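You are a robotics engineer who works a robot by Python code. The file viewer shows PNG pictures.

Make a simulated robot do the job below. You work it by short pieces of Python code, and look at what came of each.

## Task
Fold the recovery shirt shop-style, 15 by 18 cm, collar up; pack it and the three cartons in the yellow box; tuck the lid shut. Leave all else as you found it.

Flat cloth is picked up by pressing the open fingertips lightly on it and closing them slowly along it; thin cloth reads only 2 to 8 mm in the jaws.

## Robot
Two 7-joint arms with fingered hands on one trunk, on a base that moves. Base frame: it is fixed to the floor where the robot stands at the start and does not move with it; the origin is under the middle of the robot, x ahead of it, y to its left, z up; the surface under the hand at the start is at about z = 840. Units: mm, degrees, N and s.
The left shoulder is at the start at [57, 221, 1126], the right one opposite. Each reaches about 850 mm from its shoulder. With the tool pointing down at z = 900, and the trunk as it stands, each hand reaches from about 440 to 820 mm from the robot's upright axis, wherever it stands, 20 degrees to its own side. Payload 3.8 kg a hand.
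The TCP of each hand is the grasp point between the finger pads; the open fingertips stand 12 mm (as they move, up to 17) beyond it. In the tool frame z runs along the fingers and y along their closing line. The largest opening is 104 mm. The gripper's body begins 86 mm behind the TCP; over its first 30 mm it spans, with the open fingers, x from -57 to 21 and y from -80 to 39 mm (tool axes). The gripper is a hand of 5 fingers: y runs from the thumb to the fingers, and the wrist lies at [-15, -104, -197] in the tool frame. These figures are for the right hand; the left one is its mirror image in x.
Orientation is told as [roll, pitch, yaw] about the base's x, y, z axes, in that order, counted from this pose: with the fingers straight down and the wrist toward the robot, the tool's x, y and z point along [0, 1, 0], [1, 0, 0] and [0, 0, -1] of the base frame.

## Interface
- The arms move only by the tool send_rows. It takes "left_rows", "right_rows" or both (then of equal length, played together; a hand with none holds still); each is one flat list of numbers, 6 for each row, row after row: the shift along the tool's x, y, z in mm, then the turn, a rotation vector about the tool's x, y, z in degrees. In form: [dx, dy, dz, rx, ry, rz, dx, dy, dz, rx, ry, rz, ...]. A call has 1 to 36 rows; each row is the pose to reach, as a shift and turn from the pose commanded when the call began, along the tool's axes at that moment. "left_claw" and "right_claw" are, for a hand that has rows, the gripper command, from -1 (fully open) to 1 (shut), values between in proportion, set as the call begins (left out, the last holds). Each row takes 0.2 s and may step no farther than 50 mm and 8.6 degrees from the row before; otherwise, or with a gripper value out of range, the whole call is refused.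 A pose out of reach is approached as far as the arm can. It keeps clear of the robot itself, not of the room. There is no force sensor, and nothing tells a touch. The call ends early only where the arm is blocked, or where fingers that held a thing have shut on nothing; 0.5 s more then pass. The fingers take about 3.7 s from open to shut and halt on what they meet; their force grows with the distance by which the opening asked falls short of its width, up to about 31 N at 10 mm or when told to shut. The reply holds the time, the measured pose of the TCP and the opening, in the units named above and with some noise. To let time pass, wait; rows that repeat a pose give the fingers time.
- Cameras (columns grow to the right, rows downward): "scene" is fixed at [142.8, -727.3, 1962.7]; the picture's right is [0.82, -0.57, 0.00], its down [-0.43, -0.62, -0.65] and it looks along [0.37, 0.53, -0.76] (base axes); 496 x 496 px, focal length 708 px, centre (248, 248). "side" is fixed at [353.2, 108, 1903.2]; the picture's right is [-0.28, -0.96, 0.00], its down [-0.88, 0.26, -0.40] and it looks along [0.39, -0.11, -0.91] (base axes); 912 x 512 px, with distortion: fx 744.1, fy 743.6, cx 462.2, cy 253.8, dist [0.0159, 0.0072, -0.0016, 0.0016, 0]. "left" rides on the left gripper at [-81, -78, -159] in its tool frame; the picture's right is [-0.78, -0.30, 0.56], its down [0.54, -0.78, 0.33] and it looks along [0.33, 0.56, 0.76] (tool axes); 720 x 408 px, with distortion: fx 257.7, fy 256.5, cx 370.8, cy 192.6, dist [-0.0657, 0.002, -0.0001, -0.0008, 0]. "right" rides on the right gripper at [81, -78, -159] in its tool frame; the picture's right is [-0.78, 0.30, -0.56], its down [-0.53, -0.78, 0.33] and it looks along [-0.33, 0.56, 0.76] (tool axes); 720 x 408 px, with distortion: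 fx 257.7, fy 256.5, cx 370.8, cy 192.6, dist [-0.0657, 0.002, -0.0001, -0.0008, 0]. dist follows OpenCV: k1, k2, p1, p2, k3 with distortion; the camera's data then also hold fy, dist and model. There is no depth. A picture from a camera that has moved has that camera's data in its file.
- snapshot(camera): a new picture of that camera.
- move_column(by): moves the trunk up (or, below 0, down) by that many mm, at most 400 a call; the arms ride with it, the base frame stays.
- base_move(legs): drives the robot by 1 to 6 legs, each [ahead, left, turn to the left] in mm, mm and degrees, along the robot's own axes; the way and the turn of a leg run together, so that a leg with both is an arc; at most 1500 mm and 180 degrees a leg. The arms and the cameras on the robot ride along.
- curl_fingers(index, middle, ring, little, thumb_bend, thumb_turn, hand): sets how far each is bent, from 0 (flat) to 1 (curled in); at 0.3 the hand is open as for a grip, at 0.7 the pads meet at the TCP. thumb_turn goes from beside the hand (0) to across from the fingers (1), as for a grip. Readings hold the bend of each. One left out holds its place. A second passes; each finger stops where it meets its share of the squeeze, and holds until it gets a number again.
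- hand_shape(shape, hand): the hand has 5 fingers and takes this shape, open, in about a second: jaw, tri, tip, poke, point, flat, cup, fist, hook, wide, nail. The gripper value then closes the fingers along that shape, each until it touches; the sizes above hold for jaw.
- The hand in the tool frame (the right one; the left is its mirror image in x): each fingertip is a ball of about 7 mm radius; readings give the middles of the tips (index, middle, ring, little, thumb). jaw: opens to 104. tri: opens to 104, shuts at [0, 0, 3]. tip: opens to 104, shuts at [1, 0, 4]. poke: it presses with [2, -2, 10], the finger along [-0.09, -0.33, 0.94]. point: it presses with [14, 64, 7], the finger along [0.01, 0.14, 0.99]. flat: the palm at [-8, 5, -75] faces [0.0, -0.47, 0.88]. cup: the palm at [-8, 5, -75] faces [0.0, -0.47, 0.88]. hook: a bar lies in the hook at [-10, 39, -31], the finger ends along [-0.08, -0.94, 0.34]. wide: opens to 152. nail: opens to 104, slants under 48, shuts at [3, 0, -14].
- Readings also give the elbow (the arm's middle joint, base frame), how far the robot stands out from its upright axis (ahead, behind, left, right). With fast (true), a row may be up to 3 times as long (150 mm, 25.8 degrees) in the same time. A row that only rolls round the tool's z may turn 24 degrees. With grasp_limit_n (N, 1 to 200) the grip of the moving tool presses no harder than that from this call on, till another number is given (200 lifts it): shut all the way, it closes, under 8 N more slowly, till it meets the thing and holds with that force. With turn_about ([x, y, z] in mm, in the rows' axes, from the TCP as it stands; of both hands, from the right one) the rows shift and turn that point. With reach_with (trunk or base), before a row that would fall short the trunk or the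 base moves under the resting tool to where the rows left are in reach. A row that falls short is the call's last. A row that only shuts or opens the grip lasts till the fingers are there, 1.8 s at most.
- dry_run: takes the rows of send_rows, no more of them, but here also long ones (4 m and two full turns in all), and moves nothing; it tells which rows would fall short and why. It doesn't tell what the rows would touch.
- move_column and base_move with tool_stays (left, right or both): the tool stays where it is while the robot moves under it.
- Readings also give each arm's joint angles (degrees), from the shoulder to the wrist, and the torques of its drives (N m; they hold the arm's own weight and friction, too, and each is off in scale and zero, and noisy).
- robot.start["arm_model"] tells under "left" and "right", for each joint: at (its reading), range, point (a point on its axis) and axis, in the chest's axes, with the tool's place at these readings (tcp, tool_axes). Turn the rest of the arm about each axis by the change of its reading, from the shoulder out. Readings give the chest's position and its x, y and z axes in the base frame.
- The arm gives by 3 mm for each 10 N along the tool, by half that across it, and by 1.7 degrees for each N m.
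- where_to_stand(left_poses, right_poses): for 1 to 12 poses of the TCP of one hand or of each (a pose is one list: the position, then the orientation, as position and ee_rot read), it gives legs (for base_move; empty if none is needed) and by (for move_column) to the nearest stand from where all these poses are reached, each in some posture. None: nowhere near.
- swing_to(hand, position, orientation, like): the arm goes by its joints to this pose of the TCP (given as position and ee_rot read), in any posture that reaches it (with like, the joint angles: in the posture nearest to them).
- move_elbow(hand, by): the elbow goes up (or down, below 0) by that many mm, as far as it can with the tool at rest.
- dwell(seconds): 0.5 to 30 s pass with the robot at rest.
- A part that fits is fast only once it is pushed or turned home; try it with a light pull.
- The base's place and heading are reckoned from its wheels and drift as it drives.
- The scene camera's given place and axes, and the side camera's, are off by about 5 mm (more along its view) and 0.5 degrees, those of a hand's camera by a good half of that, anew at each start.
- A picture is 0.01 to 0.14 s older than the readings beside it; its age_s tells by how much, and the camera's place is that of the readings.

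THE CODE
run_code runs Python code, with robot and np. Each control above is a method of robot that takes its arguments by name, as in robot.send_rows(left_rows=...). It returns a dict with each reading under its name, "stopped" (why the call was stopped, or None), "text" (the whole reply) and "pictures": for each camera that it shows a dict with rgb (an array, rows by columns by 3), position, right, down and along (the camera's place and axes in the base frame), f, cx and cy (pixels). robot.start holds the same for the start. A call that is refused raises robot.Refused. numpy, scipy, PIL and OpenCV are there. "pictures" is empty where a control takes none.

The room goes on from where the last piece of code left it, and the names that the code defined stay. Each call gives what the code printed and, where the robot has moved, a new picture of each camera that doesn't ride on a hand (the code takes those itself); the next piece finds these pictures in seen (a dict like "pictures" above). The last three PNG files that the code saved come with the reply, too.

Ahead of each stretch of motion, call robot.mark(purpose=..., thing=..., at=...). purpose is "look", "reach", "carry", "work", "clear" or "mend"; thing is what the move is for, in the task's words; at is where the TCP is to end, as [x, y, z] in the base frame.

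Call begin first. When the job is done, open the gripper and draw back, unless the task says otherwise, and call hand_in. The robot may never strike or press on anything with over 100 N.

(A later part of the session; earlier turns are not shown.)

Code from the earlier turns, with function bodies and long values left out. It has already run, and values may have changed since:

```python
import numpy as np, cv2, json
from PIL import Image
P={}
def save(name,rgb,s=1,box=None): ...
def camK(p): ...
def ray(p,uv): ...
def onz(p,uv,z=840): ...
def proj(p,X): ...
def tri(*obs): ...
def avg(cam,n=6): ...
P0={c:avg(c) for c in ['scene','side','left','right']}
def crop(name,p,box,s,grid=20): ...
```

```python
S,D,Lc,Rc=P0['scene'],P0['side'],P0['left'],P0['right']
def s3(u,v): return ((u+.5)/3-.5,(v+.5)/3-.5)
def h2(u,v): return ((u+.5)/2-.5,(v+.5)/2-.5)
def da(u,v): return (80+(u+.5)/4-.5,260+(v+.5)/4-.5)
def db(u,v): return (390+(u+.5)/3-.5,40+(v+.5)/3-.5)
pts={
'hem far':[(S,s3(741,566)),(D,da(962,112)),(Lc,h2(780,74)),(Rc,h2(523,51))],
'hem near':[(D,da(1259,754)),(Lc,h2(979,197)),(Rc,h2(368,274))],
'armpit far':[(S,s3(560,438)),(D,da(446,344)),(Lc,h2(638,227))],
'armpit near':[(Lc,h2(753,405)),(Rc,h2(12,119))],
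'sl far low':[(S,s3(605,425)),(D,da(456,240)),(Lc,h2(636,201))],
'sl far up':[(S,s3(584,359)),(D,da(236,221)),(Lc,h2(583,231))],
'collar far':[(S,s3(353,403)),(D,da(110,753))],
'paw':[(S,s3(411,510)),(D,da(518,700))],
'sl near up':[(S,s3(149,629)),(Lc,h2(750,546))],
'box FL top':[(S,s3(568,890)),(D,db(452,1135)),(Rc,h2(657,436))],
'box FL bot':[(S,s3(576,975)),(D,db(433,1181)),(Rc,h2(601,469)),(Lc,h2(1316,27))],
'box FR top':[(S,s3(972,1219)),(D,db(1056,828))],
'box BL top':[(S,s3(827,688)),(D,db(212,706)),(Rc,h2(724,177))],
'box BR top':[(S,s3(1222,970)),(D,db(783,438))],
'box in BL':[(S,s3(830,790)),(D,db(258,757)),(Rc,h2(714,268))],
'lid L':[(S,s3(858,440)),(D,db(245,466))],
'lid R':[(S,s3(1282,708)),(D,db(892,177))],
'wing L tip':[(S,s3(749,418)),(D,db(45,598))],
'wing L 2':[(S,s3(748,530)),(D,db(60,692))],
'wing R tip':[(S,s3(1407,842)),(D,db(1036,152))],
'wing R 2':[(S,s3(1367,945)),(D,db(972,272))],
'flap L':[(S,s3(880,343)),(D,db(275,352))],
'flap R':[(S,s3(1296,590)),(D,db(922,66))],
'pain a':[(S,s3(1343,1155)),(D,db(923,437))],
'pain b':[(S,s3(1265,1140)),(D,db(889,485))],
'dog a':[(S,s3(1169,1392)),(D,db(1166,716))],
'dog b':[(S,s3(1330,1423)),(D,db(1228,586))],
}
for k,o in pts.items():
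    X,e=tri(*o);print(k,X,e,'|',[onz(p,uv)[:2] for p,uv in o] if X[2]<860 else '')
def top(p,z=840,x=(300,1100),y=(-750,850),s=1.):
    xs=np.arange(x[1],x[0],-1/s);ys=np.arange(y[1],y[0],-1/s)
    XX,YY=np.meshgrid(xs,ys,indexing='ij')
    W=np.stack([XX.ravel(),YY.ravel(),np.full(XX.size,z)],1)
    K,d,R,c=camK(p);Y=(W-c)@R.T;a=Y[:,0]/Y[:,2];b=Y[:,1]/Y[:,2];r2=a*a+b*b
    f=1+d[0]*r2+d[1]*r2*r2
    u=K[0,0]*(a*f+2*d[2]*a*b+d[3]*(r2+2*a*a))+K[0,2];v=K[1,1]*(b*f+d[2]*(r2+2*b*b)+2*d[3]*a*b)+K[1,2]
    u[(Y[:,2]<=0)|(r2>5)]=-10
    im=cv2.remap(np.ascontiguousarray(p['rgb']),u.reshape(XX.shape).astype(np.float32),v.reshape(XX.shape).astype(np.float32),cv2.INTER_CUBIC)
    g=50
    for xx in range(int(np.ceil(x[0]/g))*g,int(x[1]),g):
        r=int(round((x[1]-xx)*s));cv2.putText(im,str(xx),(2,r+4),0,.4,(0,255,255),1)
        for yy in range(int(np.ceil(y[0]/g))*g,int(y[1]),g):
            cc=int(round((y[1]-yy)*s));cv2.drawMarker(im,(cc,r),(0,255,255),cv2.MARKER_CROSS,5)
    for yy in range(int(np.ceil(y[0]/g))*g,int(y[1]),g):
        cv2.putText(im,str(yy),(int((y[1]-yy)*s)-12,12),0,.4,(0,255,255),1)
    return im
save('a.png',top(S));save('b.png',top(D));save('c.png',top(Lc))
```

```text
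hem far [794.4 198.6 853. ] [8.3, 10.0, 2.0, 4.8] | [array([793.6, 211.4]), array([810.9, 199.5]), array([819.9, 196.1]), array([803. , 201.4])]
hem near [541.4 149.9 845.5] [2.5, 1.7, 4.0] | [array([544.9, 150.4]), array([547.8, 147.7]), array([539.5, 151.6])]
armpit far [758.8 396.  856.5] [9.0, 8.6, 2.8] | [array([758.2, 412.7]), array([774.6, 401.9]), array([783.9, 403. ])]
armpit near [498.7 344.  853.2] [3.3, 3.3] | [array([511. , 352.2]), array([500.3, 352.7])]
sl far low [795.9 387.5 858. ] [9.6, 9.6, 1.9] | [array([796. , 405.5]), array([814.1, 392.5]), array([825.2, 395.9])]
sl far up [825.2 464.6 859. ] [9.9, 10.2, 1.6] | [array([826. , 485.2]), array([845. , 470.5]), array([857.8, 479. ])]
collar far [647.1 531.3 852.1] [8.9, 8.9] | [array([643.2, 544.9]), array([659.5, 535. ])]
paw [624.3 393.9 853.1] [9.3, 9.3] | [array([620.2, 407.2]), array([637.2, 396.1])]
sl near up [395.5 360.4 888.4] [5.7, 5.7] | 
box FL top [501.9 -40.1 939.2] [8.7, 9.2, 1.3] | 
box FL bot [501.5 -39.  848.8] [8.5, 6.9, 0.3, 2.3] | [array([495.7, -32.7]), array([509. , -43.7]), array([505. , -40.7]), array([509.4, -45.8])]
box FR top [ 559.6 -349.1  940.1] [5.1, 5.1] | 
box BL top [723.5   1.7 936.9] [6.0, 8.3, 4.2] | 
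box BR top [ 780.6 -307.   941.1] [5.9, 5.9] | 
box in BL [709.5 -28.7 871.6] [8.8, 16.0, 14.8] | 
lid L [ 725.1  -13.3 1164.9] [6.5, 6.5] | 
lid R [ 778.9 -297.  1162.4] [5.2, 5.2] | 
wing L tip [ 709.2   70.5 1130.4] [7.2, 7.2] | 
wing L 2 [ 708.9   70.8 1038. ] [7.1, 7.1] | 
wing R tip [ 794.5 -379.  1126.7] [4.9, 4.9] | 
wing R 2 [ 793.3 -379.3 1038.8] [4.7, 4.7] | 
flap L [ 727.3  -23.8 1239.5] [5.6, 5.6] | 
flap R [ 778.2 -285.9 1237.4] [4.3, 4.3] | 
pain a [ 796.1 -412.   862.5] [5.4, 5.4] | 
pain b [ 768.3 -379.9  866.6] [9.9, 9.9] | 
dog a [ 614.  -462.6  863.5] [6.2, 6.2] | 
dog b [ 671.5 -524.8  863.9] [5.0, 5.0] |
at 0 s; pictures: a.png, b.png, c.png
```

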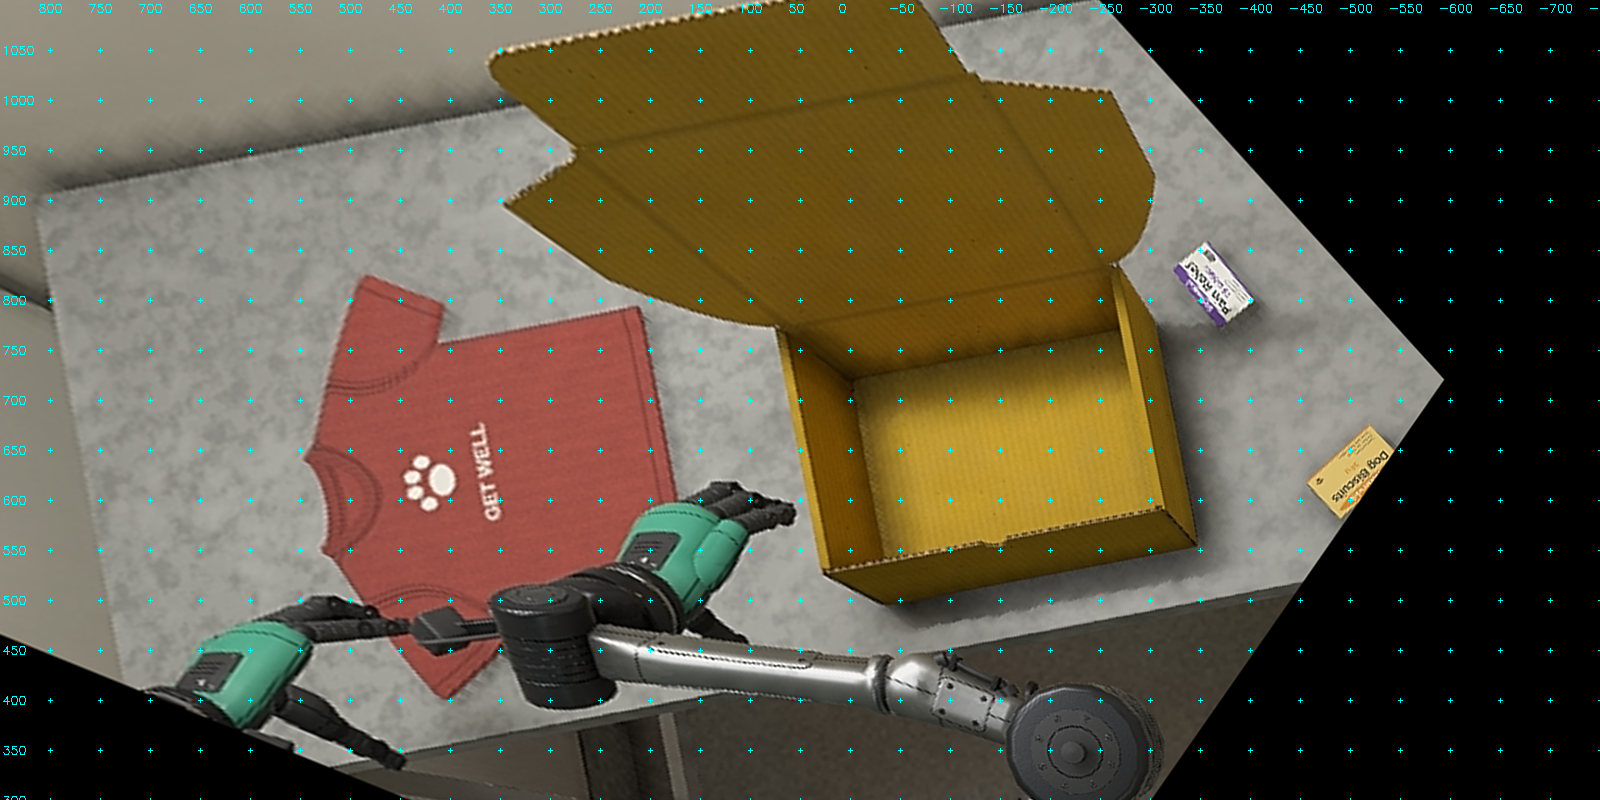

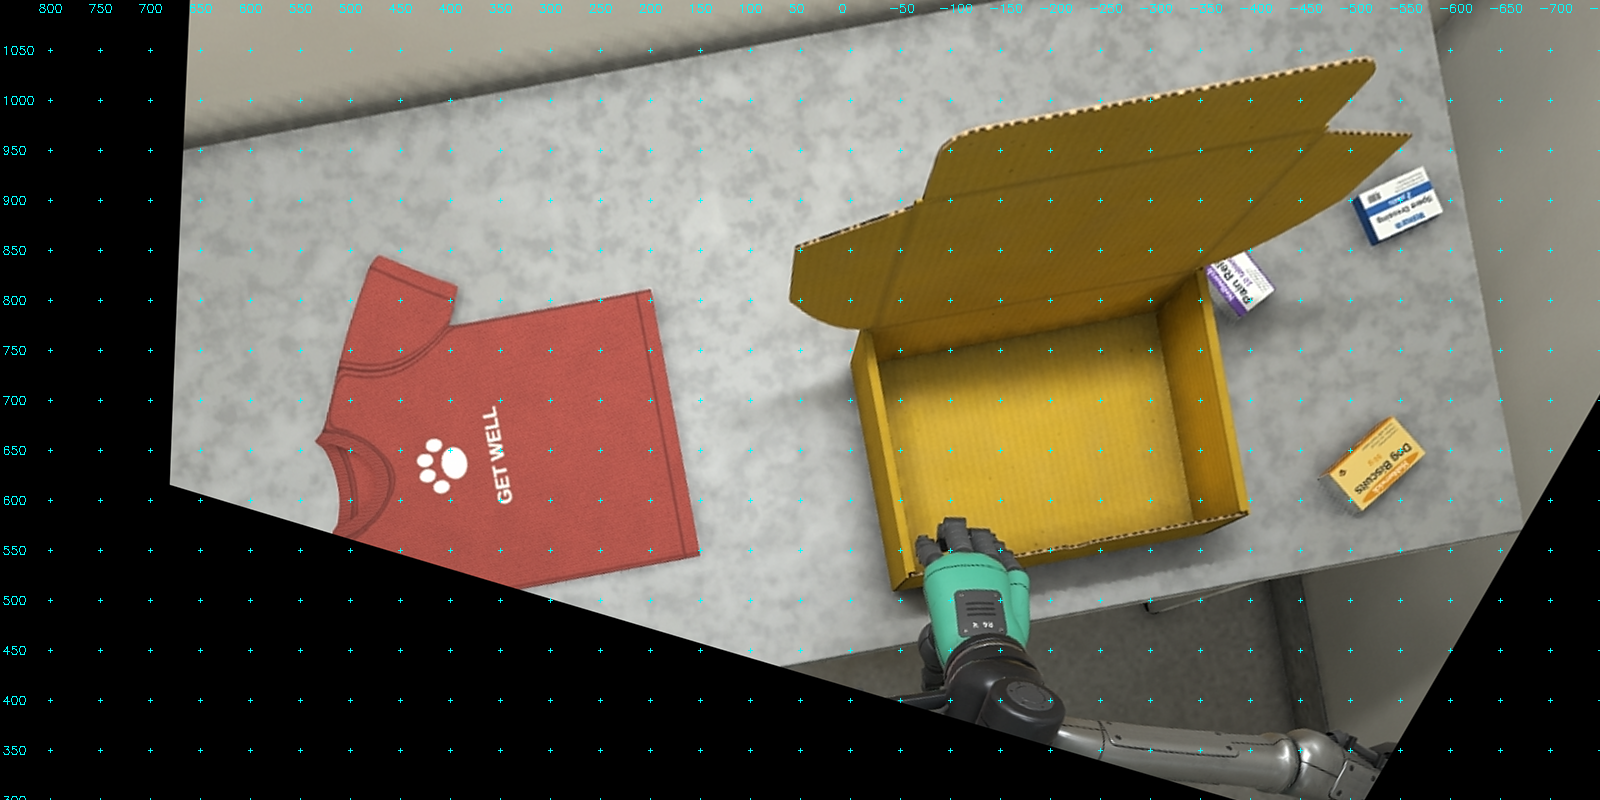

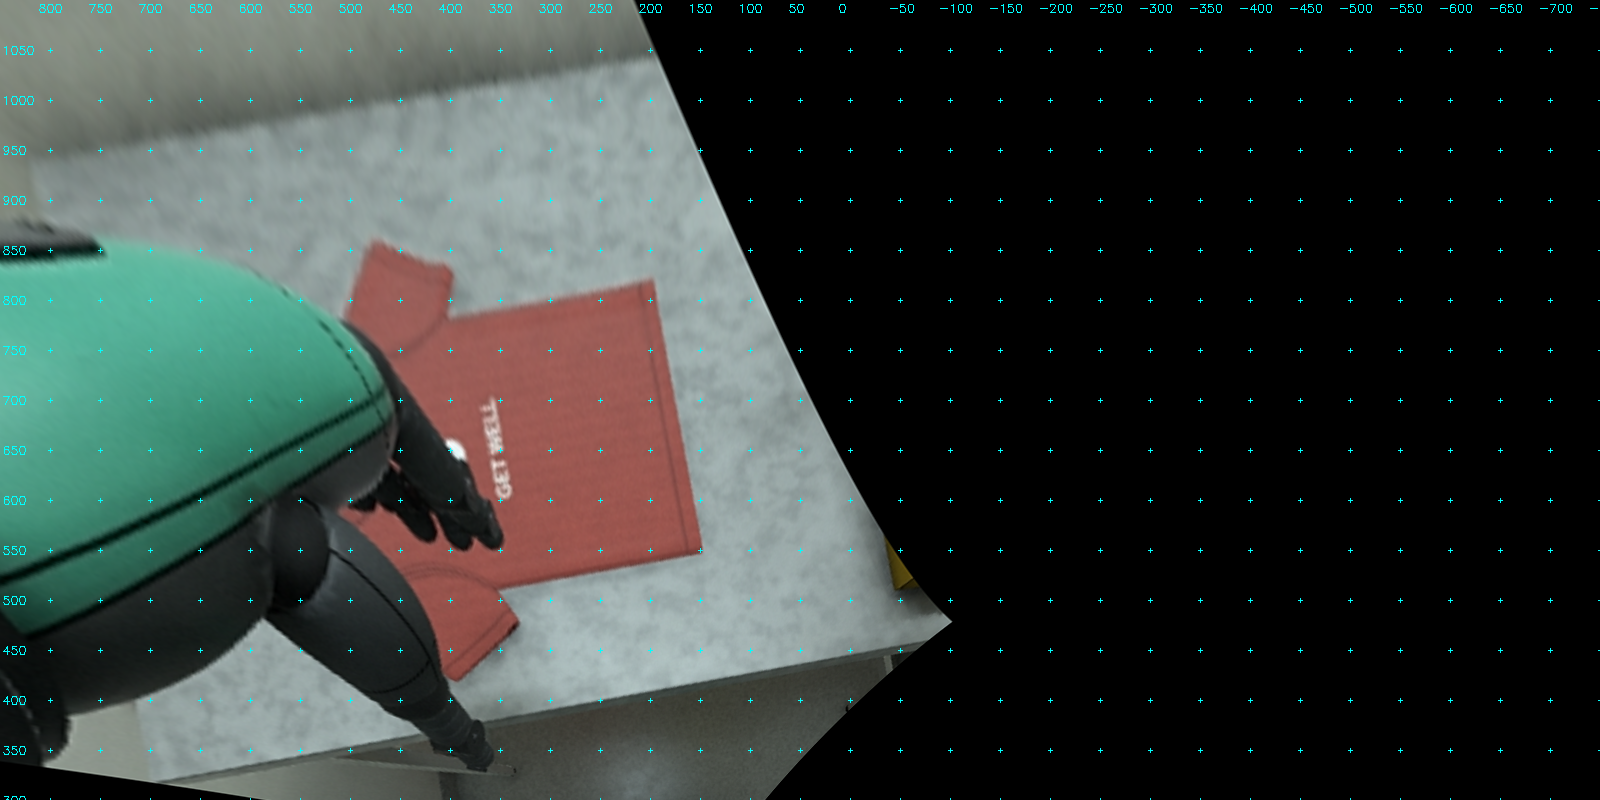

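```python
from scipy.spatial.transform import Rotation as Rot
from scipy.optimize import least_squares
TH=np.radians(10.4)
U=np.array([np.cos(TH),np.sin(TH),0]);V=np.array([-np.sin(TH),np.cos(TH),0]);Z=np.array([0,0,1.])
TM=np.array([U,V,Z]).T
def W(u,v,z): return TM@np.array([u,v,z],float)
def T(X): return np.asarray(X,float)@TM
def fproj(p,X):
    K,d,R,c=camK(p);Y=(np.atleast_2d(X)-c)@R.T;a=Y[:,0]/Y[:,2];b=Y[:,1]/Y[:,2];r2=a*a+b*b
    f=1+d[0]*r2+d[1]*r2*r2
    u=K[0,0]*(a*f+2*d[2]*a*b+d[3]*(r2+2*a*a))+K[0,2];v=K[1,1]*(b*f+d[2]*(r2+2*b*b)+2*d[3]*a*b)+K[1,2]
    u[(Y[:,2]<=0)|(r2>5)]=-50
    return np.stack([u,v],1)
def warp(p,z=840,u=(400,1080),v=(-780,660),s=1.):
    us=np.arange(u[1],u[0],-1/s);vs=np.arange(v[1],v[0],-1/s)
    UU,VV=np.meshgrid(us,vs,indexing='ij')
    X=np.stack([UU.ravel(),VV.ravel(),np.full(UU.size,z)],1)@TM.T
    q=fproj(p,X).astype(np.float32)
    return cv2.remap(np.ascontiguousarray(p['rgb']),q[:,0].reshape(UU.shape),q[:,1].reshape(UU.shape),cv2.INTER_CUBIC)
def top(p,z=840,u=(400,1080),v=(-780,660),s=1.,g=50):
    im=warp(p,z,u,v,s)
    for xx in range(int(np.ceil(u[0]/g))*g,int(u[1]),g):
        r=int(round((u[1]-xx)*s));cv2.putText(im,str(xx),(2,r+4),0,.4,(0,255,255),1)
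        for yy in range(int(np.ceil(v[0]/g))*g,int(v[1]),g):
            cc=int(round((v[1]-yy)*s));cv2.drawMarker(im,(cc,r),(0,255,255),cv2.MARKER_CROSS,5)
    for yy in range(int(np.ceil(v[0]/g))*g,int(v[1]),g):
        cv2.putText(im,str(yy),(int((v[1]-yy)*s)-12,12),0,.4,(0,255,255),1)
    return im
def feat(im):
    f=im.astype(np.float32);g=f.mean(2)
    sat=(f.max(2)-f.min(2))/(f.max(2)+1)
    m=(sat<0.17)&(g>85)
    m[:30]=False;m[645:]=False;m[:,:25]=False;m[:,-25:]=False
    m=cv2.erode(m.astype(np.uint8),np.ones((7,7),np.uint8))>0
    l=np.log(g+1);mf=m.astype(np.float32)
    h=cv2.GaussianBlur(l*mf,(0,0),1.8)/(cv2.GaussianBlur(mf,(0,0),1.8)+1e-4)-cv2.GaussianBlur(l*mf,(0,0),9)/(cv2.GaussianBlur(mf,(0,0),9)+1e-4)
    return (h*mf).astype(np.float32),m
def match(pa,pb,z=840,R=24,hw=26,step=26,thr=.7):
    a,ma=feat(warp(pa,z));b,mb=feat(warp(pb,z));out=[]
    a=np.pad(a,60);b=np.pad(b,60);ma=np.pad(ma,60);mb=np.pad(mb,60)
    for r in range(60+hw,a.shape[0]-60-hw,step):
        for c in range(60+hw,a.shape[1]-60-hw,step):
            if ma[r-hw:r+hw+1,c-hw:c+hw+1].mean()<.97 or mb[r-hw:r+hw+1,c-hw:c+hw+1].mean()<.8: continue
            cc=cv2.matchTemplate(b[r-hw-R:r+hw+R+1,c-hw-R:c+hw+R+1],a[r-hw:r+hw+1,c-hw:c+hw+1],cv2.TM_CCOEFF_NORMED)
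            i,j=np.unravel_index(cc.argmax(),cc.shape)
            if cc[i,j]<thr or min(i,j)==0 or max(i,j)==2*R: continue
            di=.5*(cc[i-1,j]-cc[i+1,j])/(cc[i-1,j]-2*cc[i,j]+cc[i+1,j]);dj=.5*(cc[i,j-1]-cc[i,j+1])/(cc[i,j-1]-2*cc[i,j]+cc[i,j+1])
            Xa=W(1080-(r-60),660-(c-60),z);Xb=W(1080-(r-60+i-R+di),660-(c-60+j-R+dj),z)
            out.append((fproj(pa,Xa)[0],fproj(pb,Xb)[0]))
    return np.array(out)
def adj(p,x):
    q=dict(p);Rm=Rot.from_rotvec(np.radians(x[3:6])).as_matrix()
    q['position']=p['position']+x[:3]
    for k in ['right','down','along']: q[k]=Rm@p[k]
    return q
def rays(p,uv):
    K,d,R,c=camK(p)
    n=cv2.undistortPointsIter(np.array(uv,float).reshape(-1,1,2),K,d,None,None,(3,50,1e-9))[:,0]
    return c,np.c_[n,np.ones(len(n))]@R
def onzs(p,uv,z):
    c,v=rays(p,uv);return c+v*((z-c[2])/v[:,2:3])
names=['scene','side','left','right']
M={}
for a,b in [('side','scene'),('side','left'),('side','right'),('scene','left'),('scene','right'),('left','right')]:
    M[a,b]=match(P0[a],P0[b]);print(a,b,len(M[a,b]))
good=['hem far','hem near','armpit far','sl far low','collar far','paw','box FL top','box FR top','lid L','lid R','wing L tip','wing L 2','wing R tip','wing R 2','dog a','dog b']
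nm={id(P0[k]):k for k in names}
def res(x):
    C={k:adj(P0[k],x[6*i:6*i+6]) for i,k in enumerate(names)};z=x[24];r=[]
    for (a,b),m in M.items():
        if len(m): r.append(((onzs(C[a],m[:,0],z)-onzs(C[b],m[:,1],z))[:,:2]/1.0).ravel())
    for k in good:
        o=[(C[nm[id(p)]],uv) for p,uv in pts[k]];X,_=tri(*o)
        for p,uv in o: r.append((fproj(p,X)[0]-uv)/.7)
    return np.concatenate(r)
sig=np.array([5,5,7,.4,.4,.4]*2+[3.5,3.5,3.5,.35,.35,.35]*2+[3])
x0=np.zeros(25);x0[24]=840
def res2(x):
    r=res(x);r=np.sign(r)*np.sqrt(2*np.log1p(r*r/2))
    return np.r_[r,(x-x0)/sig]
so=least_squares(res2,x0);XB=so.x
np.set_printoptions(precision=2)
print(XB[:24].reshape(4,6),XB[24],np.median(abs(res(XB))))
C0={k:adj(P0[k],XB[6*i:6*i+6]) for i,k in enumerate(names)}
np.set_printoptions(precision=1)
for k,o in pts.items():
    X,e=tri(*[(C0[nm[id(p)]],uv) for p,uv in o]);print(k,T(X),e)
save('a.png',top(C0['scene']));save('b.png',top(C0['side']))
```

```text
side scene 133
side left 142
side right 96
scene left 16
scene right 11
left right 79
[[ 2.4   1.84 -0.82 -0.33 -0.33 -0.34]
 [-0.62  1.57 -1.71 -0.2   0.1   0.11]
 [-1.63  1.17 -2.17 -0.46  0.15  0.06]
 [ 0.76 -2.85  2.94 -0.09 -0.25 -0.04]] 839.8987946502269 0.14268225109594823
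hem far [826.7  48.6 844.9] [0.4, 0.8, 1.0, 0.4]
hem near [559.5  48.  843.1] [0.3, 0.3, 0.3]
armpit far [829.3 252.9 842.3] [0.5, 0.9, 0.5]
armpit near [556.5 250.7 845.6] [0.2, 0.2]
sl far low [864.7 237.5 843.8] [0.3, 0.5, 0.4]
sl far up [908.5 309.4 844. ] [0.2, 1.6, 1.7]
collar far [741.8 404.9 839.3] [1.1, 1.1]
paw [693.5 272.5 841.9] [0.1, 0.1]
sl near up [474.3 301.8 850.2] [1.0, 1.0]
box FL top [ 491.1 -135.6  935.1] [1.4, 1.8, 0.4]
box FL bot [ 490.  -134.8  843.4] [0.8, 0.6, 0.9, 1.4]
box FR top [ 491.8 -450.2  936.6] [1.0, 1.0]
box BL top [ 718.1 -134.5  934.1] [1.7, 0.3, 1.6]
box BR top [ 718.9 -449.5  935.1] [0.4, 0.4]
box in BL [ 699.1 -162.3  867.5] [3.8, 11.2, 14.0]
lid L [ 718.2 -148.1 1157.5] [0.2, 0.2]
lid R [ 718.7 -438.6 1157.6] [0.1, 0.1]
wing L tip [ 718.1  -62.2 1122. ] [0.5, 0.5]
wing L 2 [ 717.8  -62.2 1029.4] [0.1, 0.1]
wing R tip [ 718.9 -522.5 1122.3] [0.3, 0.3]
wing R 2 [ 717.9 -522.9 1033.9] [1.0, 1.0]
flap L [ 718.4 -158.6 1232.5] [0.2, 0.2]
flap R [ 719.8 -427.2 1233. ] [0.7, 0.7]
pain a [ 714.9 -556.4  856.7] [0.9, 0.9]
pain b [ 693.3 -519.6  860.6] [3.5, 3.5]
dog a [ 524.9 -572.5  859.8] [0.2, 0.2]
dog b [ 570.5 -644.5  860.1] [0.9, 0.9]
at 0 s; pictures: a.png, b.png
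```

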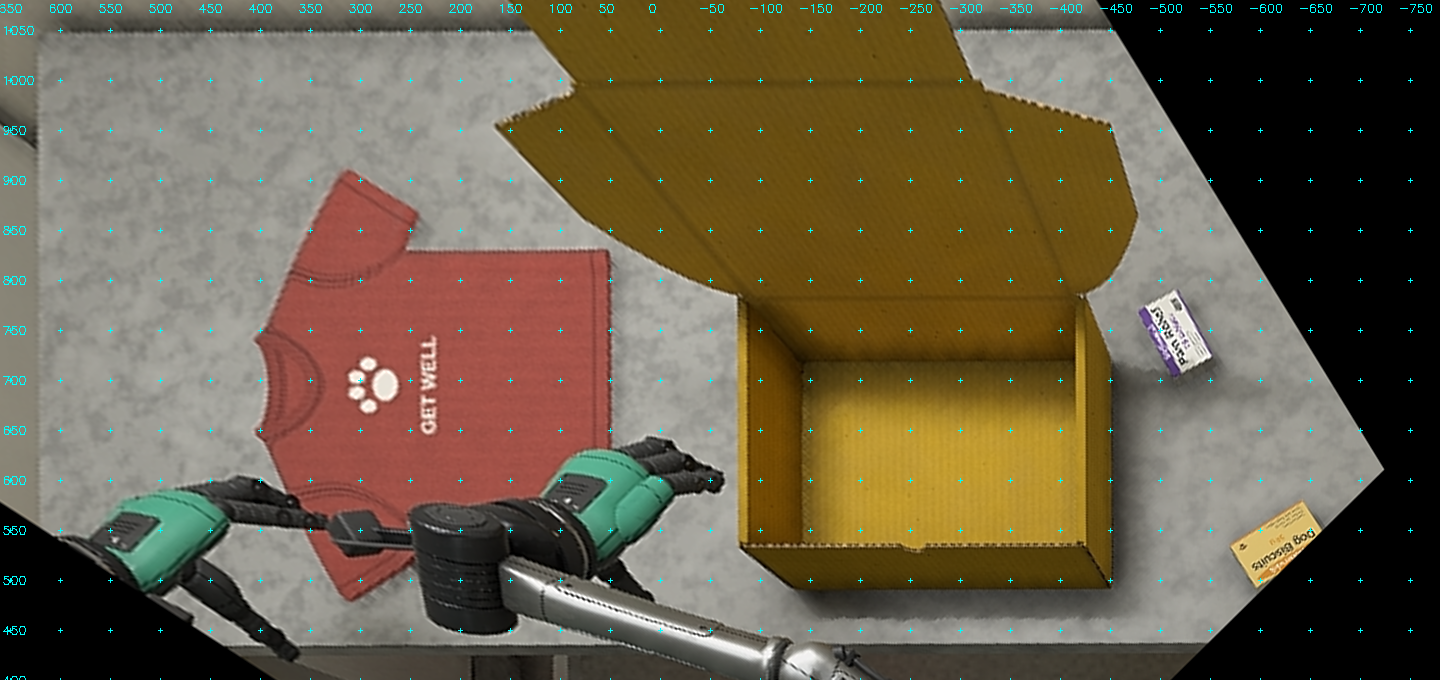

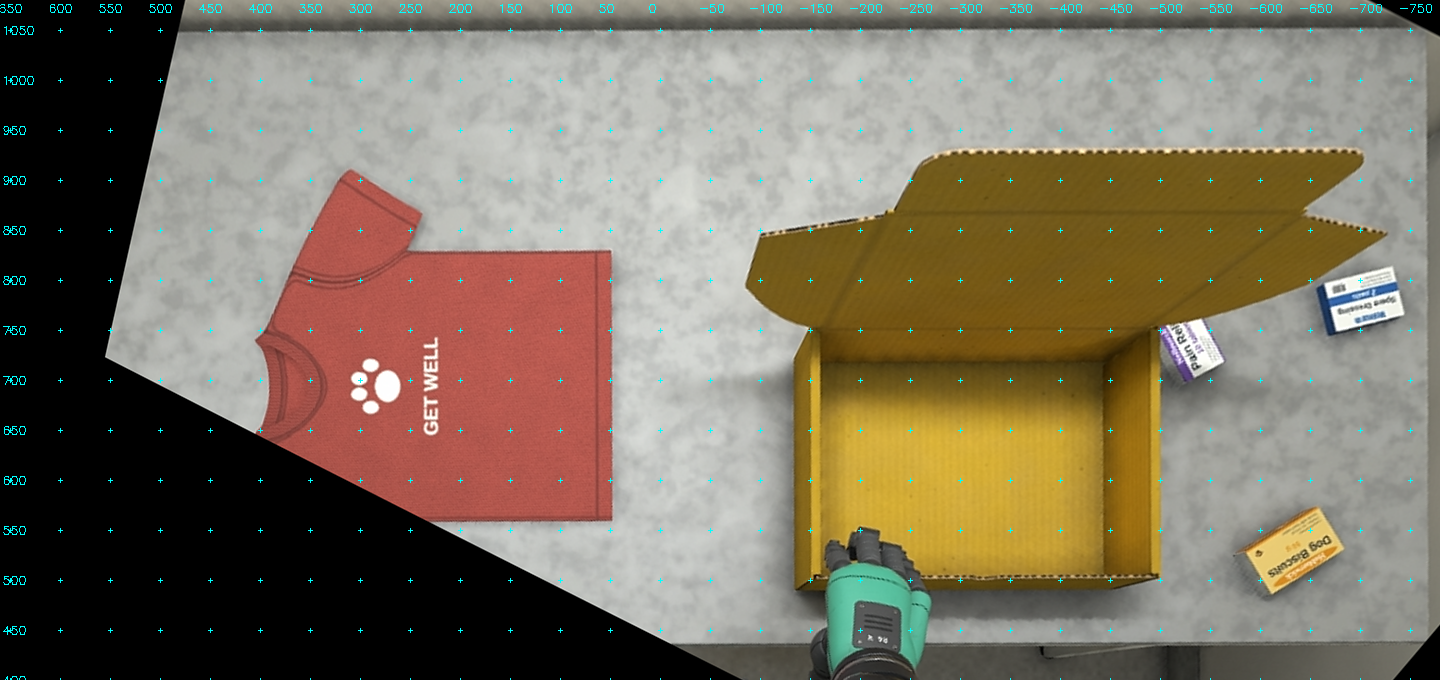

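```python
crop('a.png',P0['left'],(300,140,440,290),8)
crop('b.png',P0['scene'],(30,100,260,250),6)
AM=robot.start['arm_model']
R0=np.array([[0,1,0],[1,0,0],[0,0,-1.]]).T
def rpy2R(e): return Rot.from_euler('xyz',e,degrees=True).as_matrix()@R0
def R2rpy(R): return Rot.from_matrix(R@R0.T).as_euler('xyz',degrees=True)
def TR(roll=0,pitch=0,yaw=0):  # orientation in table frame -> base
    return TM@rpy2R([roll,pitch,yaw])
def fk(h,q,full=False):
    m=AM[h];Rr=np.eye(3);t=np.zeros(3);ps=[];ax=[]
    for i in range(7):
        a=np.array(m['axis'][i]);a=a/np.linalg.norm(a);p=np.array(m['point'][i])
        ps.append(Rr@p+t);ax.append(Rr@a)
        Ri=Rot.from_rotvec(a*np.radians(q[i]-m['at'][i])).as_matrix()
        t=Rr@(p-Ri@p)+t;Rr=Rr@Ri
    P_=Rr@np.array(m['tcp'])+t;R_=Rr@np.array(m['tool_axes']).T
    return (P_,R_,np.array(ps),np.array(ax)) if full else (P_,R_)
st=robot.start
for h in ['left','right']:
    p,R=fk(h,st[h+'_joint angles']);Cx=np.array(st['chest axes']).T
    print(Cx@p+st['chest position'],R2rpy(Cx@R))
def pose(u,v,z,roll=0,pitch=0,yaw=0): return list(map(float,np.r_[W(u,v,z),R2rpy(TR(roll,pitch,yaw))]))
for name,Lp,Rp in [
 ('near line',[pose(619,365,850),pose(540,365,1150),pose(830,365,850),pose(560,300,850)],[pose(619,75,850),pose(540,75,1150),pose(830,75,850),pose(620,75,850)]),
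 ('far line',[pose(769,365,850),pose(860,365,1150,0,-30),pose(570,365,850),pose(860,300,850)],[pose(769,75,850),pose(860,75,1150,0,-30),pose(570,75,850),pose(780,75,850)]),
 ]:
    print(name,robot.where_to_stand(left_poses=Lp,right_poses=Rp)['text'])
```

```text
[391.3 304.1 977.5] [ 0.5 -0.   0.1]
[ 459.1  -47.9 1030. ] [-0.   0.2  0.3]
near line legs: [[150.0, 225.0, 0.0], [0.0, 0.0, 15.0]]
by: 0.0
far line legs: [[300.0, 0.0, 0.0], [0.0, 0.0, 15.0]]
by: 0.0
at 0 s; pictures: scene, side, a.png, b.png
```

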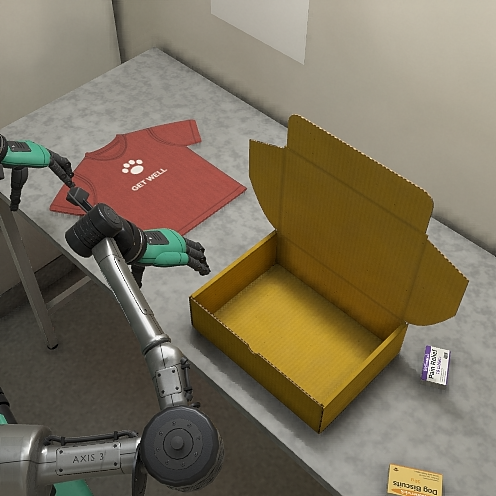

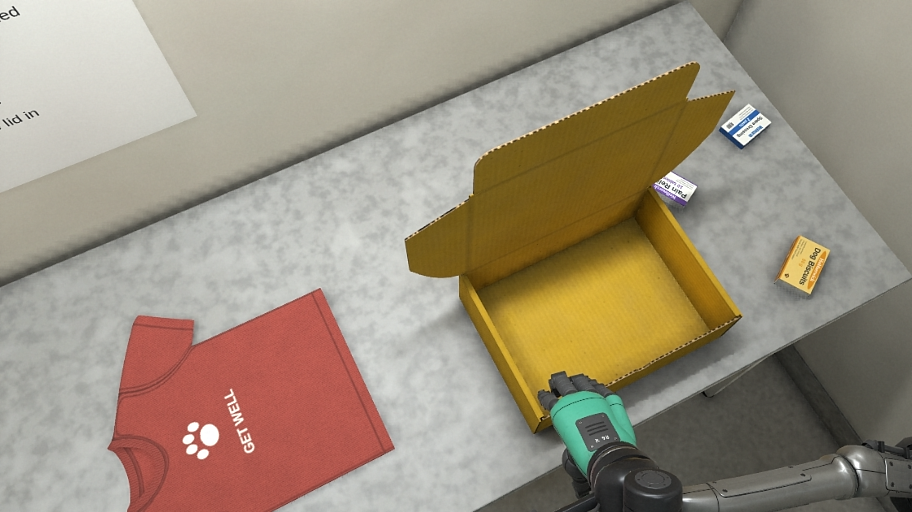

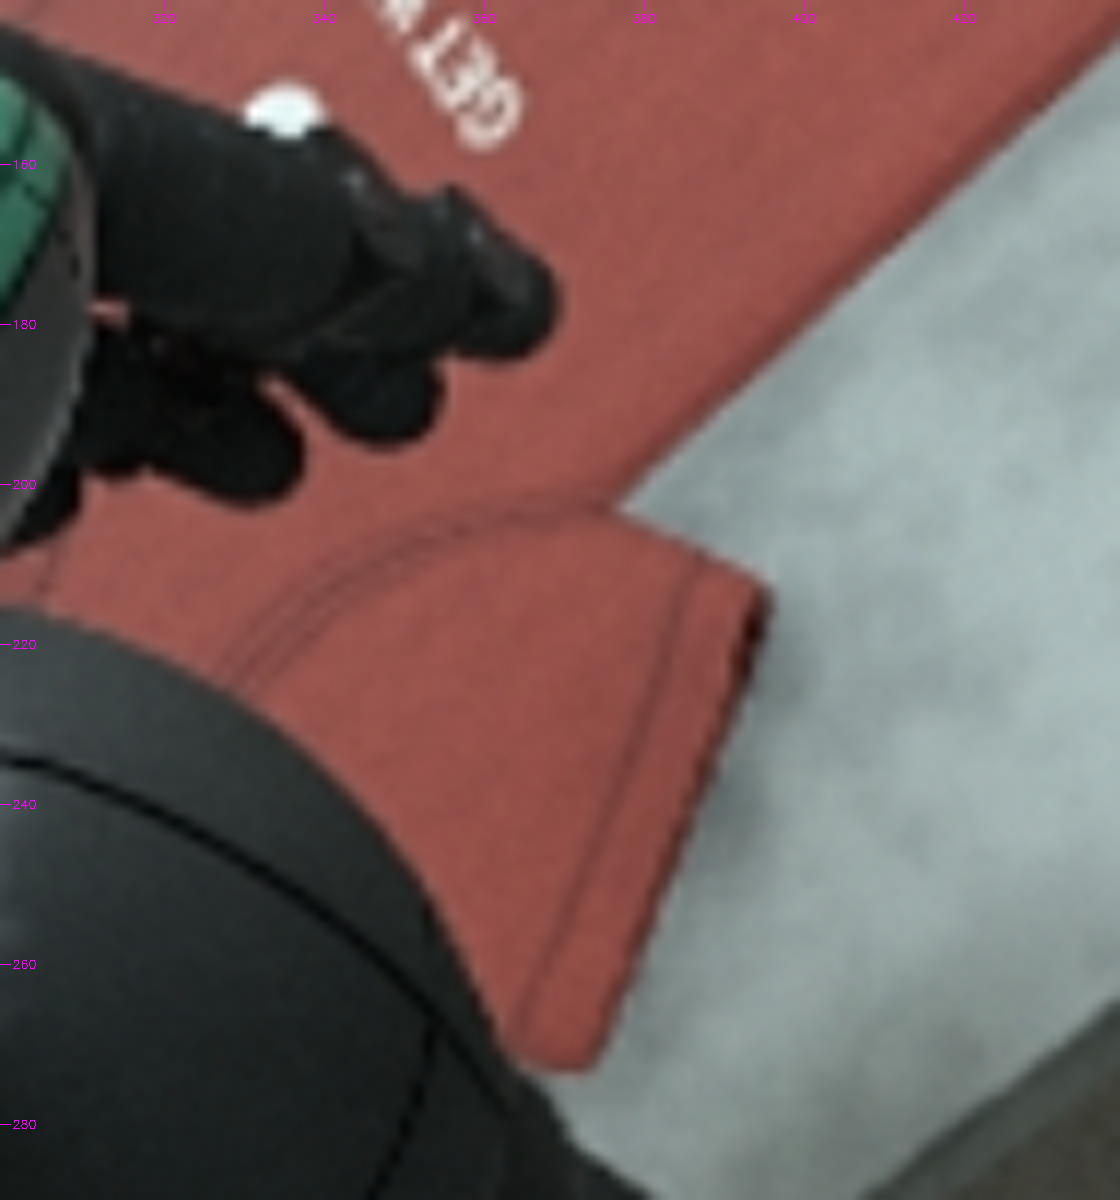

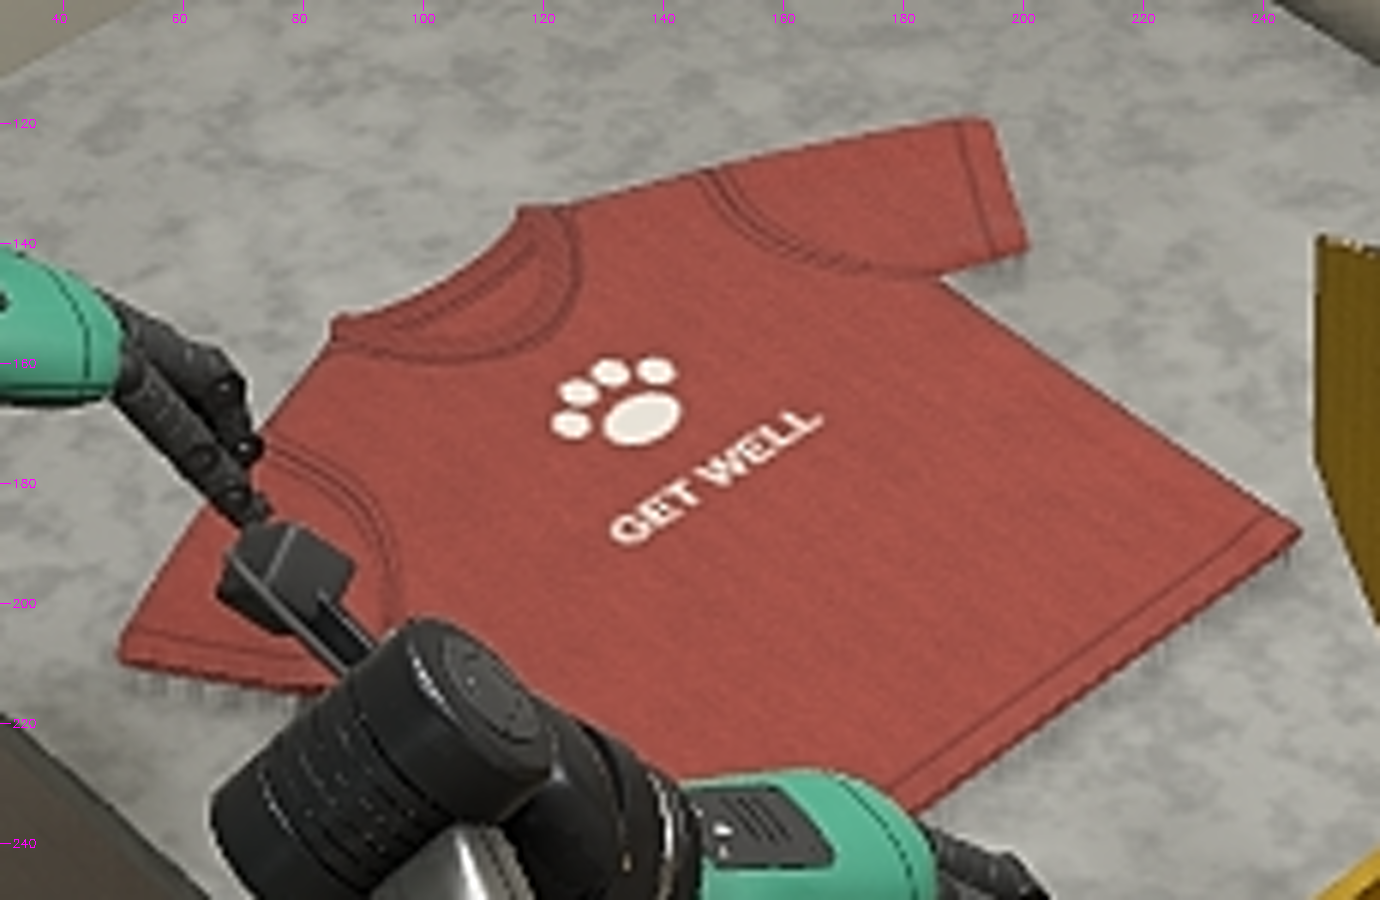

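```python
for nme,c,uv in [('Lwall floor',C0['left'],h2(797,700)),('Lwall floor',C0['left'],h2(862,812)),('Rwall floor',C0['right'],h2(768,640)),('Rwall floor',C0['right'],h2(752,810)),('Rwall side',C0['side'],db(1155,940)),('Rwall side',C0['side'],db(1378,1222)),('leg FL',C0['scene'],s3(157,1045)),('leg FR',C0['side'],db(958,1068))]:
    print(nme,T(onz(c,uv,0)))
print('corner',[(T(tri((C0['scene'],s3(352,100)),(C0['left'],h2(a,305+a*.292)))[0]),tri((C0['scene'],s3(352,100)),(C0['left'],h2(a,305+a*.292)))[1]) for a in (200,300,350)])
for uv in [s3(340,0),s3(365,185)]:
    c,v=ray(C0['scene'],uv);c=T(c);v=T(v);print(c+v*(1052-c[0])/v[0])
for z in (100,200,300):
    print(z,[onz(C0['left'],h2(*uv),z) for uv in [(1165,680),(1250,610),(1420,535)]],[onz(C0['right'],h2(*uv),z) for uv in [(200,675),(330,712),(450,770)]])
save('a.png',top(C0['left'],z=0,u=(-200,1100),v=(-600,1100),s=.7,g=100))
save('b.png',top(C0['right'],z=0,u=(-200,1100),v=(-1100,600),s=.7,g=100))
```

```text
Lwall floor [496.9 790.5   0. ]
Lwall floor [262.1 771.8   0. ]
Rwall floor [ 463.7 -919.9    0. ]
Rwall floor [  87.1 -936.9    0. ]
Rwall side [ 487.4 -945.2    0. ]
Rwall side [ 207.4 -963.4    0. ]
leg FL [471.  577.7   0. ]
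leg FR [ 470.2 -726.9    0. ]
corner [(array([ 795.6,  501. , 1072.4]), [51.5, 51.5]), (array([891.5, 610.9, 975.9]), [33.7, 33.7]), (array([962.2, 692.8, 900.7]), [19.5, 19.5])]
[1052.   794.2  907.2]
[1052.   798.7  702.2]
100 [array([176.5, 206.1, 100. ]), array([217.1,  53.2, 100. ]), array([ 207.7, -188.3,  100. ])] [array([189.8, 192.2, 100. ]), array([207.6,   6.2, 100. ]), array([ 187. , -205.1,  100. ])]
200 [array([189.6, 207.6, 200. ]), array([226.3,  69.5, 200. ]), array([ 217.8, -148.6,  200. ])] [array([207.4, 177.3, 200. ]), array([223.6,   8.3, 200. ]), array([ 204.9, -183.6,  200. ])]
300 [array([202.8, 209.2, 300. ]), array([235.5,  85.9, 300. ]), array([ 228. , -108.9,  300. ])] [array([225. , 162.5, 300. ]), array([239.6,  10.5, 300. ]), array([ 222.7, -162.1,  300. ])]
at 0 s; pictures: a.png, b.png
```

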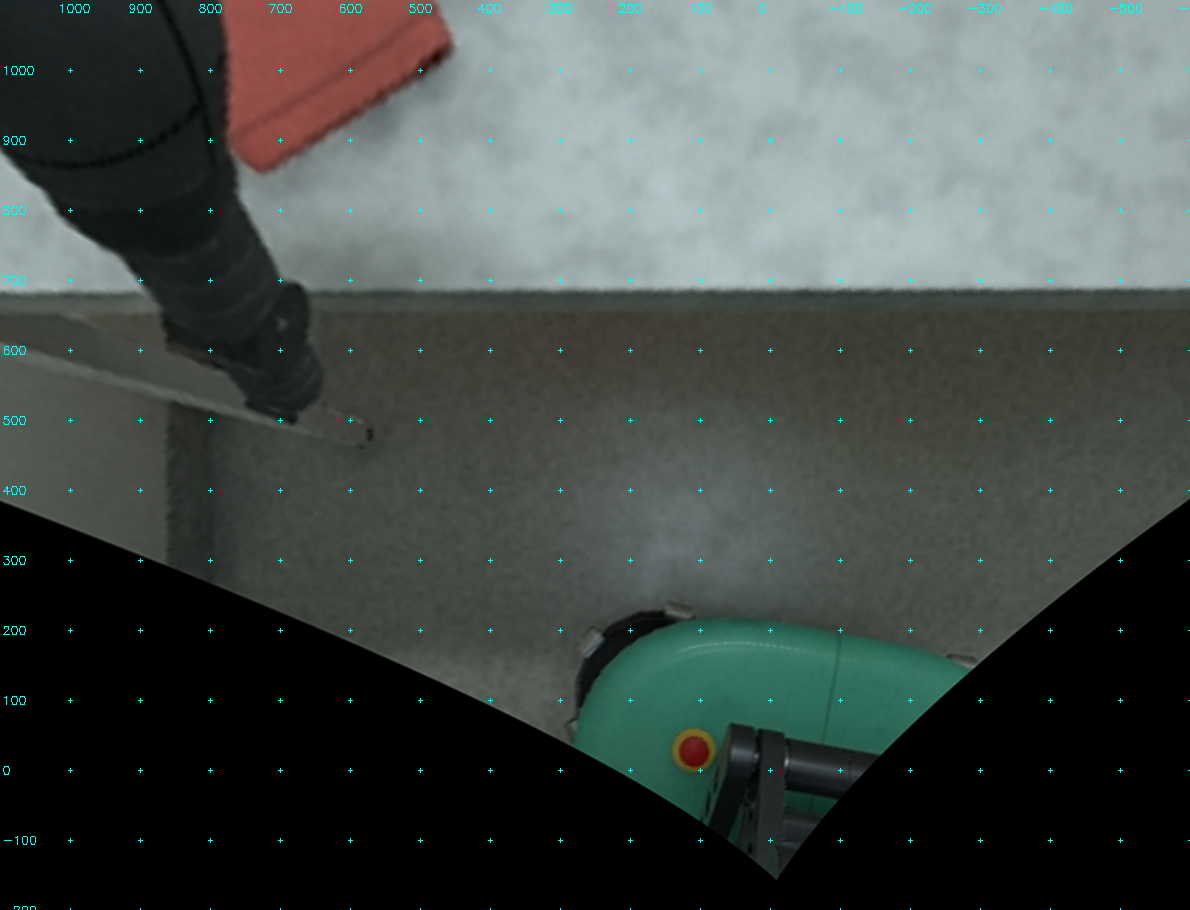

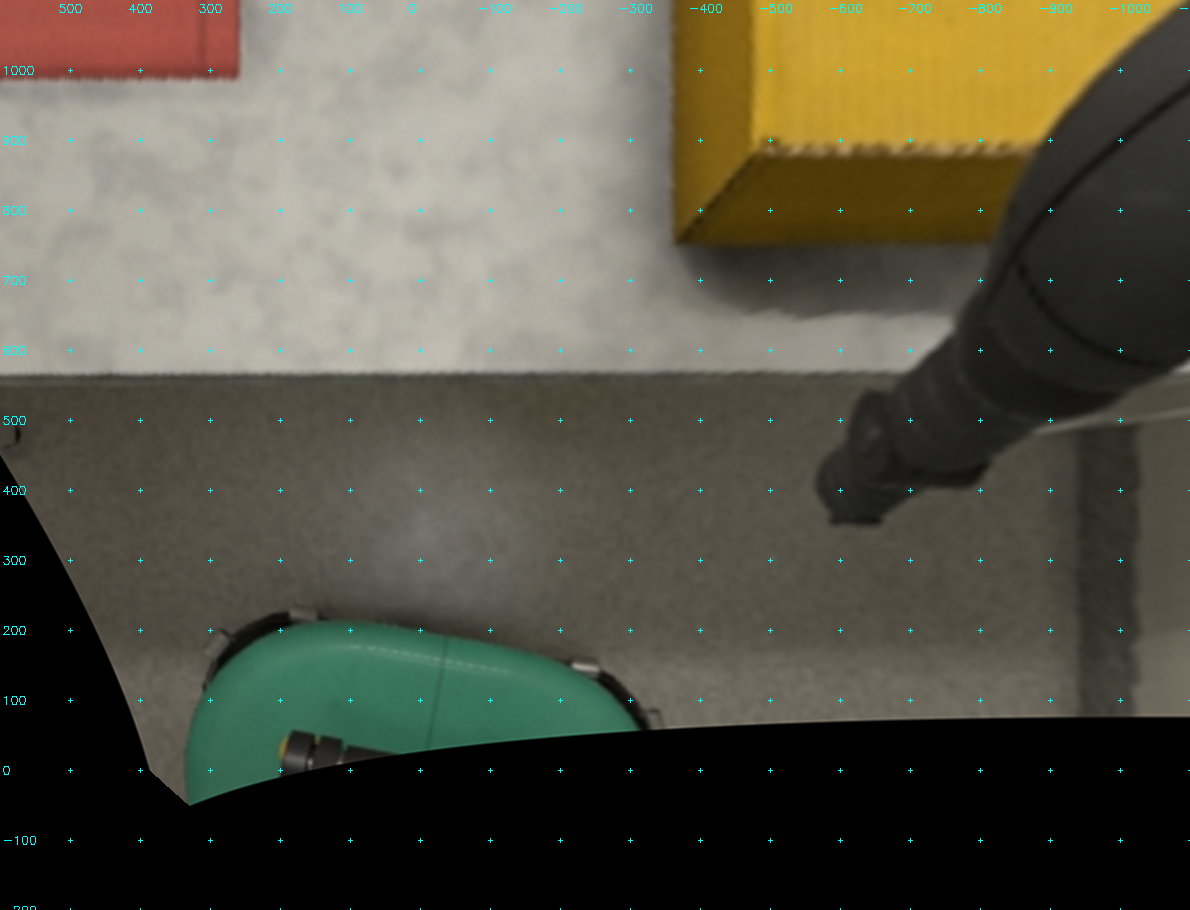

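```python
from scipy.interpolate import PchipInterpolator
from scipy.spatial.transform import Slerp
HS=['left','right']
last=robot.start
CMD={}
def meas(h,r=None):
    r=r or last
    return np.array(r[h+'_position'],float),rpy2R(r[h+'_ee_rot'])
def sync(hs=HS,n=4):
    global last
    rs=[robot.snapshot(camera='scene') for i in range(n)]
    rs=[r for r in rs if 'left_position' in r] or [last]
    for h in hs:
        CMD[h]=(np.mean([meas(h,r)[0] for r in rs],0),Rot.from_matrix([meas(h,r)[1] for r in rs]).mean().as_matrix())
r=robot.snapshot(camera='scene');print(r.keys())
sync()
# told = A(world): odometry drift, in table frame (2D rigid + z), per hand
OFF={h:np.zeros(3) for h in HS};DY=0.
def PW(h,w):
    w=list(w)+[0]*(6-len(w))
    return W(*(np.array(w[:3],float)+OFF[h])),TR(w[3],w[4],w[5]+DY)
def cur(h,m=False):
    p,R=meas(h) if m else CMD[h]
    e=R2rpy(TM.T@R);e[2]-=DY
    return np.r_[T(p)-OFF[h],e]
def plan(ws,step=38,ang=6.5,n=None,ease=True,starts=None):
    # ws: {hand:[(pos,R),...]} equal counts ; returns {hand:[(pos,R)...]} rows
    K={h:[(starts or CMD)[h]]+list(w) for h,w in ws.items()}
    m=len(next(iter(K.values())))
    d=[max(max(np.linalg.norm(k[i+1][0]-k[i][0])/step,np.degrees(Rot.from_matrix(k[i][1].T@k[i+1][1]).magnitude())/ang) for k in K.values())+1e-3 for i in range(m-1)]
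    t=np.r_[0,np.cumsum(d)]
    N=n or int(np.ceil(t[-1]+(1.5 if ease else 0)))
    while True:
        w=np.ones(N)
        if ease and N>=3: w[0]=.5;w[-1]=.35
        if ease and N>=6: w[-2]=.75
        s=np.cumsum(w)/w.sum()*t[-1];s[-1]=t[-1];out={};ok=True
        for h,k in K.items():
            pp=PchipInterpolator(t,np.array([a[0] for a in k]))(s)
            RR=Slerp(t,Rot.from_matrix([a[1] for a in k]))(np.minimum(s,t[-1])).as_matrix()
            out[h]=list(zip(pp,RR));pr=k[0]
            for a in out[h]:
                if np.linalg.norm(a[0]-pr[0])>49 or np.degrees(Rot.from_matrix(pr[1].T@a[1]).magnitude())>8.4: ok=False
                pr=a
        if ok: return out
        N+=1
def torows(c,seq):
    o=[]
    for p,R in seq: o+=list(c[1].T@(p-c[0]))+list(Rot.from_matrix(c[1].T@R).as_rotvec(degrees=True))
    return [round(float(x),3) for x in o]
LOG=[]
def show(r=None,hs=HS):
    for h in hs:
        print(h,'at',cur(h,True),'err',cur(h,True)[:3]-cur(h)[:3],'w',last[h+'_grip_width'],'q',last[h+'_joint angles'],'elb',T(last[h+'_elbow']))
def play(seq,claw={},quiet=False,**kw):
    global last
    N=len(next(iter(seq.values())))
    for i in range(0,N,36):
        a={h+'_rows':torows(CMD[h],s[i:i+36]) for h,s in seq.items()}
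        a.update({h+'_claw':float(c) for h,c in claw.items()})
        last=robot.send_rows(**a,**kw);LOG.append(last)
        if last['stopped']:
            print('STOPPED',last['stopped']);print(last['text'])
            for h in seq: CMD[h]=meas(h)
            return False
        for h,s in seq.items(): CMD[h]=s[i:i+36][-1]
    if not quiet: show(hs=list(seq))
    return True
def go(left=None,right=None,claw={},step=38,ang=6.5,n=None,ease=True,quiet=False,**kw):
    ws={h:[PW(h,w) for w in x] for h,x in (('left',left),('right',right)) if x is not None}
    return play(plan(ws,step,ang,n,ease),claw,quiet,**kw)
def robframe(r=None):
    x,y,a=(r or last)['robot x, y, heading'];return np.array([x,y,0.]),Rot.from_euler('z',a,degrees=True).as_matrix()
def dry(left=None,right=None,stand=None):
    a={}
    for h,x in (('left',left),('right',right)):
        if x is None: continue
        s=[PW(h,w) for w in x]
        if stand is not None:
            b0,B0=robframe();b1=W(stand[0],stand[1],0);B1=TM@Rot.from_euler('z',stand[2],degrees=True).as_matrix()
            s=[(B0@B1.T@(p-b1)+b0,B0@B1.T@R) for p,R in s]
        a[h+'_rows']=torows(CMD[h],s)
    return robot.dry_run(**a)['text']
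def f1(v): return [(769,v,900),(769,v,850),(800,v,950,0,-10),(890,v,1125,0,-25),(750,v,975,0,-30),(610,v,858,0,-30),(600,v,930,0,-20),(850,v,900),(850,v,850),(750,v,950,0,-15),(620,v,865,0,-30)]
print(TR(0,-30,0)[:,2])
for s in [(80,200,0),(120,200,0),(160,200,0)]:
    print(s,dry(f1(358),f1(70),s))
```

```text
dict_keys(['stopped', 'text', 'taken', 'pictures'])
[ 0.5  0.1 -0.9]
(80, 200, 0) right hand would fall short: row 6, 11 (row 6: joint 3, 5 at its end (1 is at the shoulder); short by 69.0 mm and 1.0 degrees; another posture of the arm reaches the last pose; with reach_with the robot looks for a place from which the rows are in reach)
left fingertips at the last pose, as now bent (base frame): [[588.0, 151.0, 892.0], [589.0, 168.0, 891.0], [588.0, 185.0, 895.0], [576.0, 200.0, 910.0], [486.0, 157.0, 834.0]]
right fingertips at the last pose, as now bent (base frame): [[589.0, -125.0, 892.0], [590.0, -142.0, 892.0], [588.0, -159.0, 895.0], [577.0, -174.0, 910.0], [487.0, -131.0, 834.0]]
(120, 200, 0) right hand would fall short: row 6, 11 (row 6: joint 3, 5 at its end (1 is at the shoulder); short by 81.0 mm and 1.0 degrees; another posture of the arm reaches the last pose; with reach_with the robot looks for a place from which the rows are in reach)
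left fingertips at the last pose, as now bent (base frame): [[548.0, 151.0, 892.0], [549.0, 168.0, 891.0], [548.0, 185.0, 895.0], [536.0, 200.0, 910.0], [446.0, 157.0, 834.0]]
right fingertips at the last pose, as now bent (base frame): [[549.0, -125.0, 892.0], [550.0, -142.0, 892.0], [548.0, -159.0, 895.0], [537.0, -174.0, 911.0], [447.0, -131.0, 834.0]]
(160, 200, 0) left hand would fall short: row 7 (row 7: joint 4 at its end (1 is at the shoulder); short by 68.0 mm and 9.0 degrees; another posture of the arm reaches the last pose; with reach_with the robot looks for a place from which the rows are in reach)
right hand would fall short: row 6, 7, 11 (row 6: joint 3, 5 at its end (1 is at the shoulder); short by 92.0 mm and 1.0 degrees; another posture of the arm reaches the last pose; with reach_with the robot looks for a place from which the rows are in reach)
left fingertips at the last pose, as now bent (base frame): [[508.0, 151.0, 892.0], [509.0, 168.0, 891.0], [508.0, 185.0, 895.0], [496.0, 200.0, 910.0], [406.0, 157.0, 834.0]]
right fingertips at the last pose, as now bent (base frame): [[509.0, -125.0, 892.0], [510.0, -142.0, 892.0], [508.0, -159.0, 895.0], [497.0, -174.0, 910.0], [407.0, -131.0, 834.0]]
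at 0 s; pictures: scene, side
```

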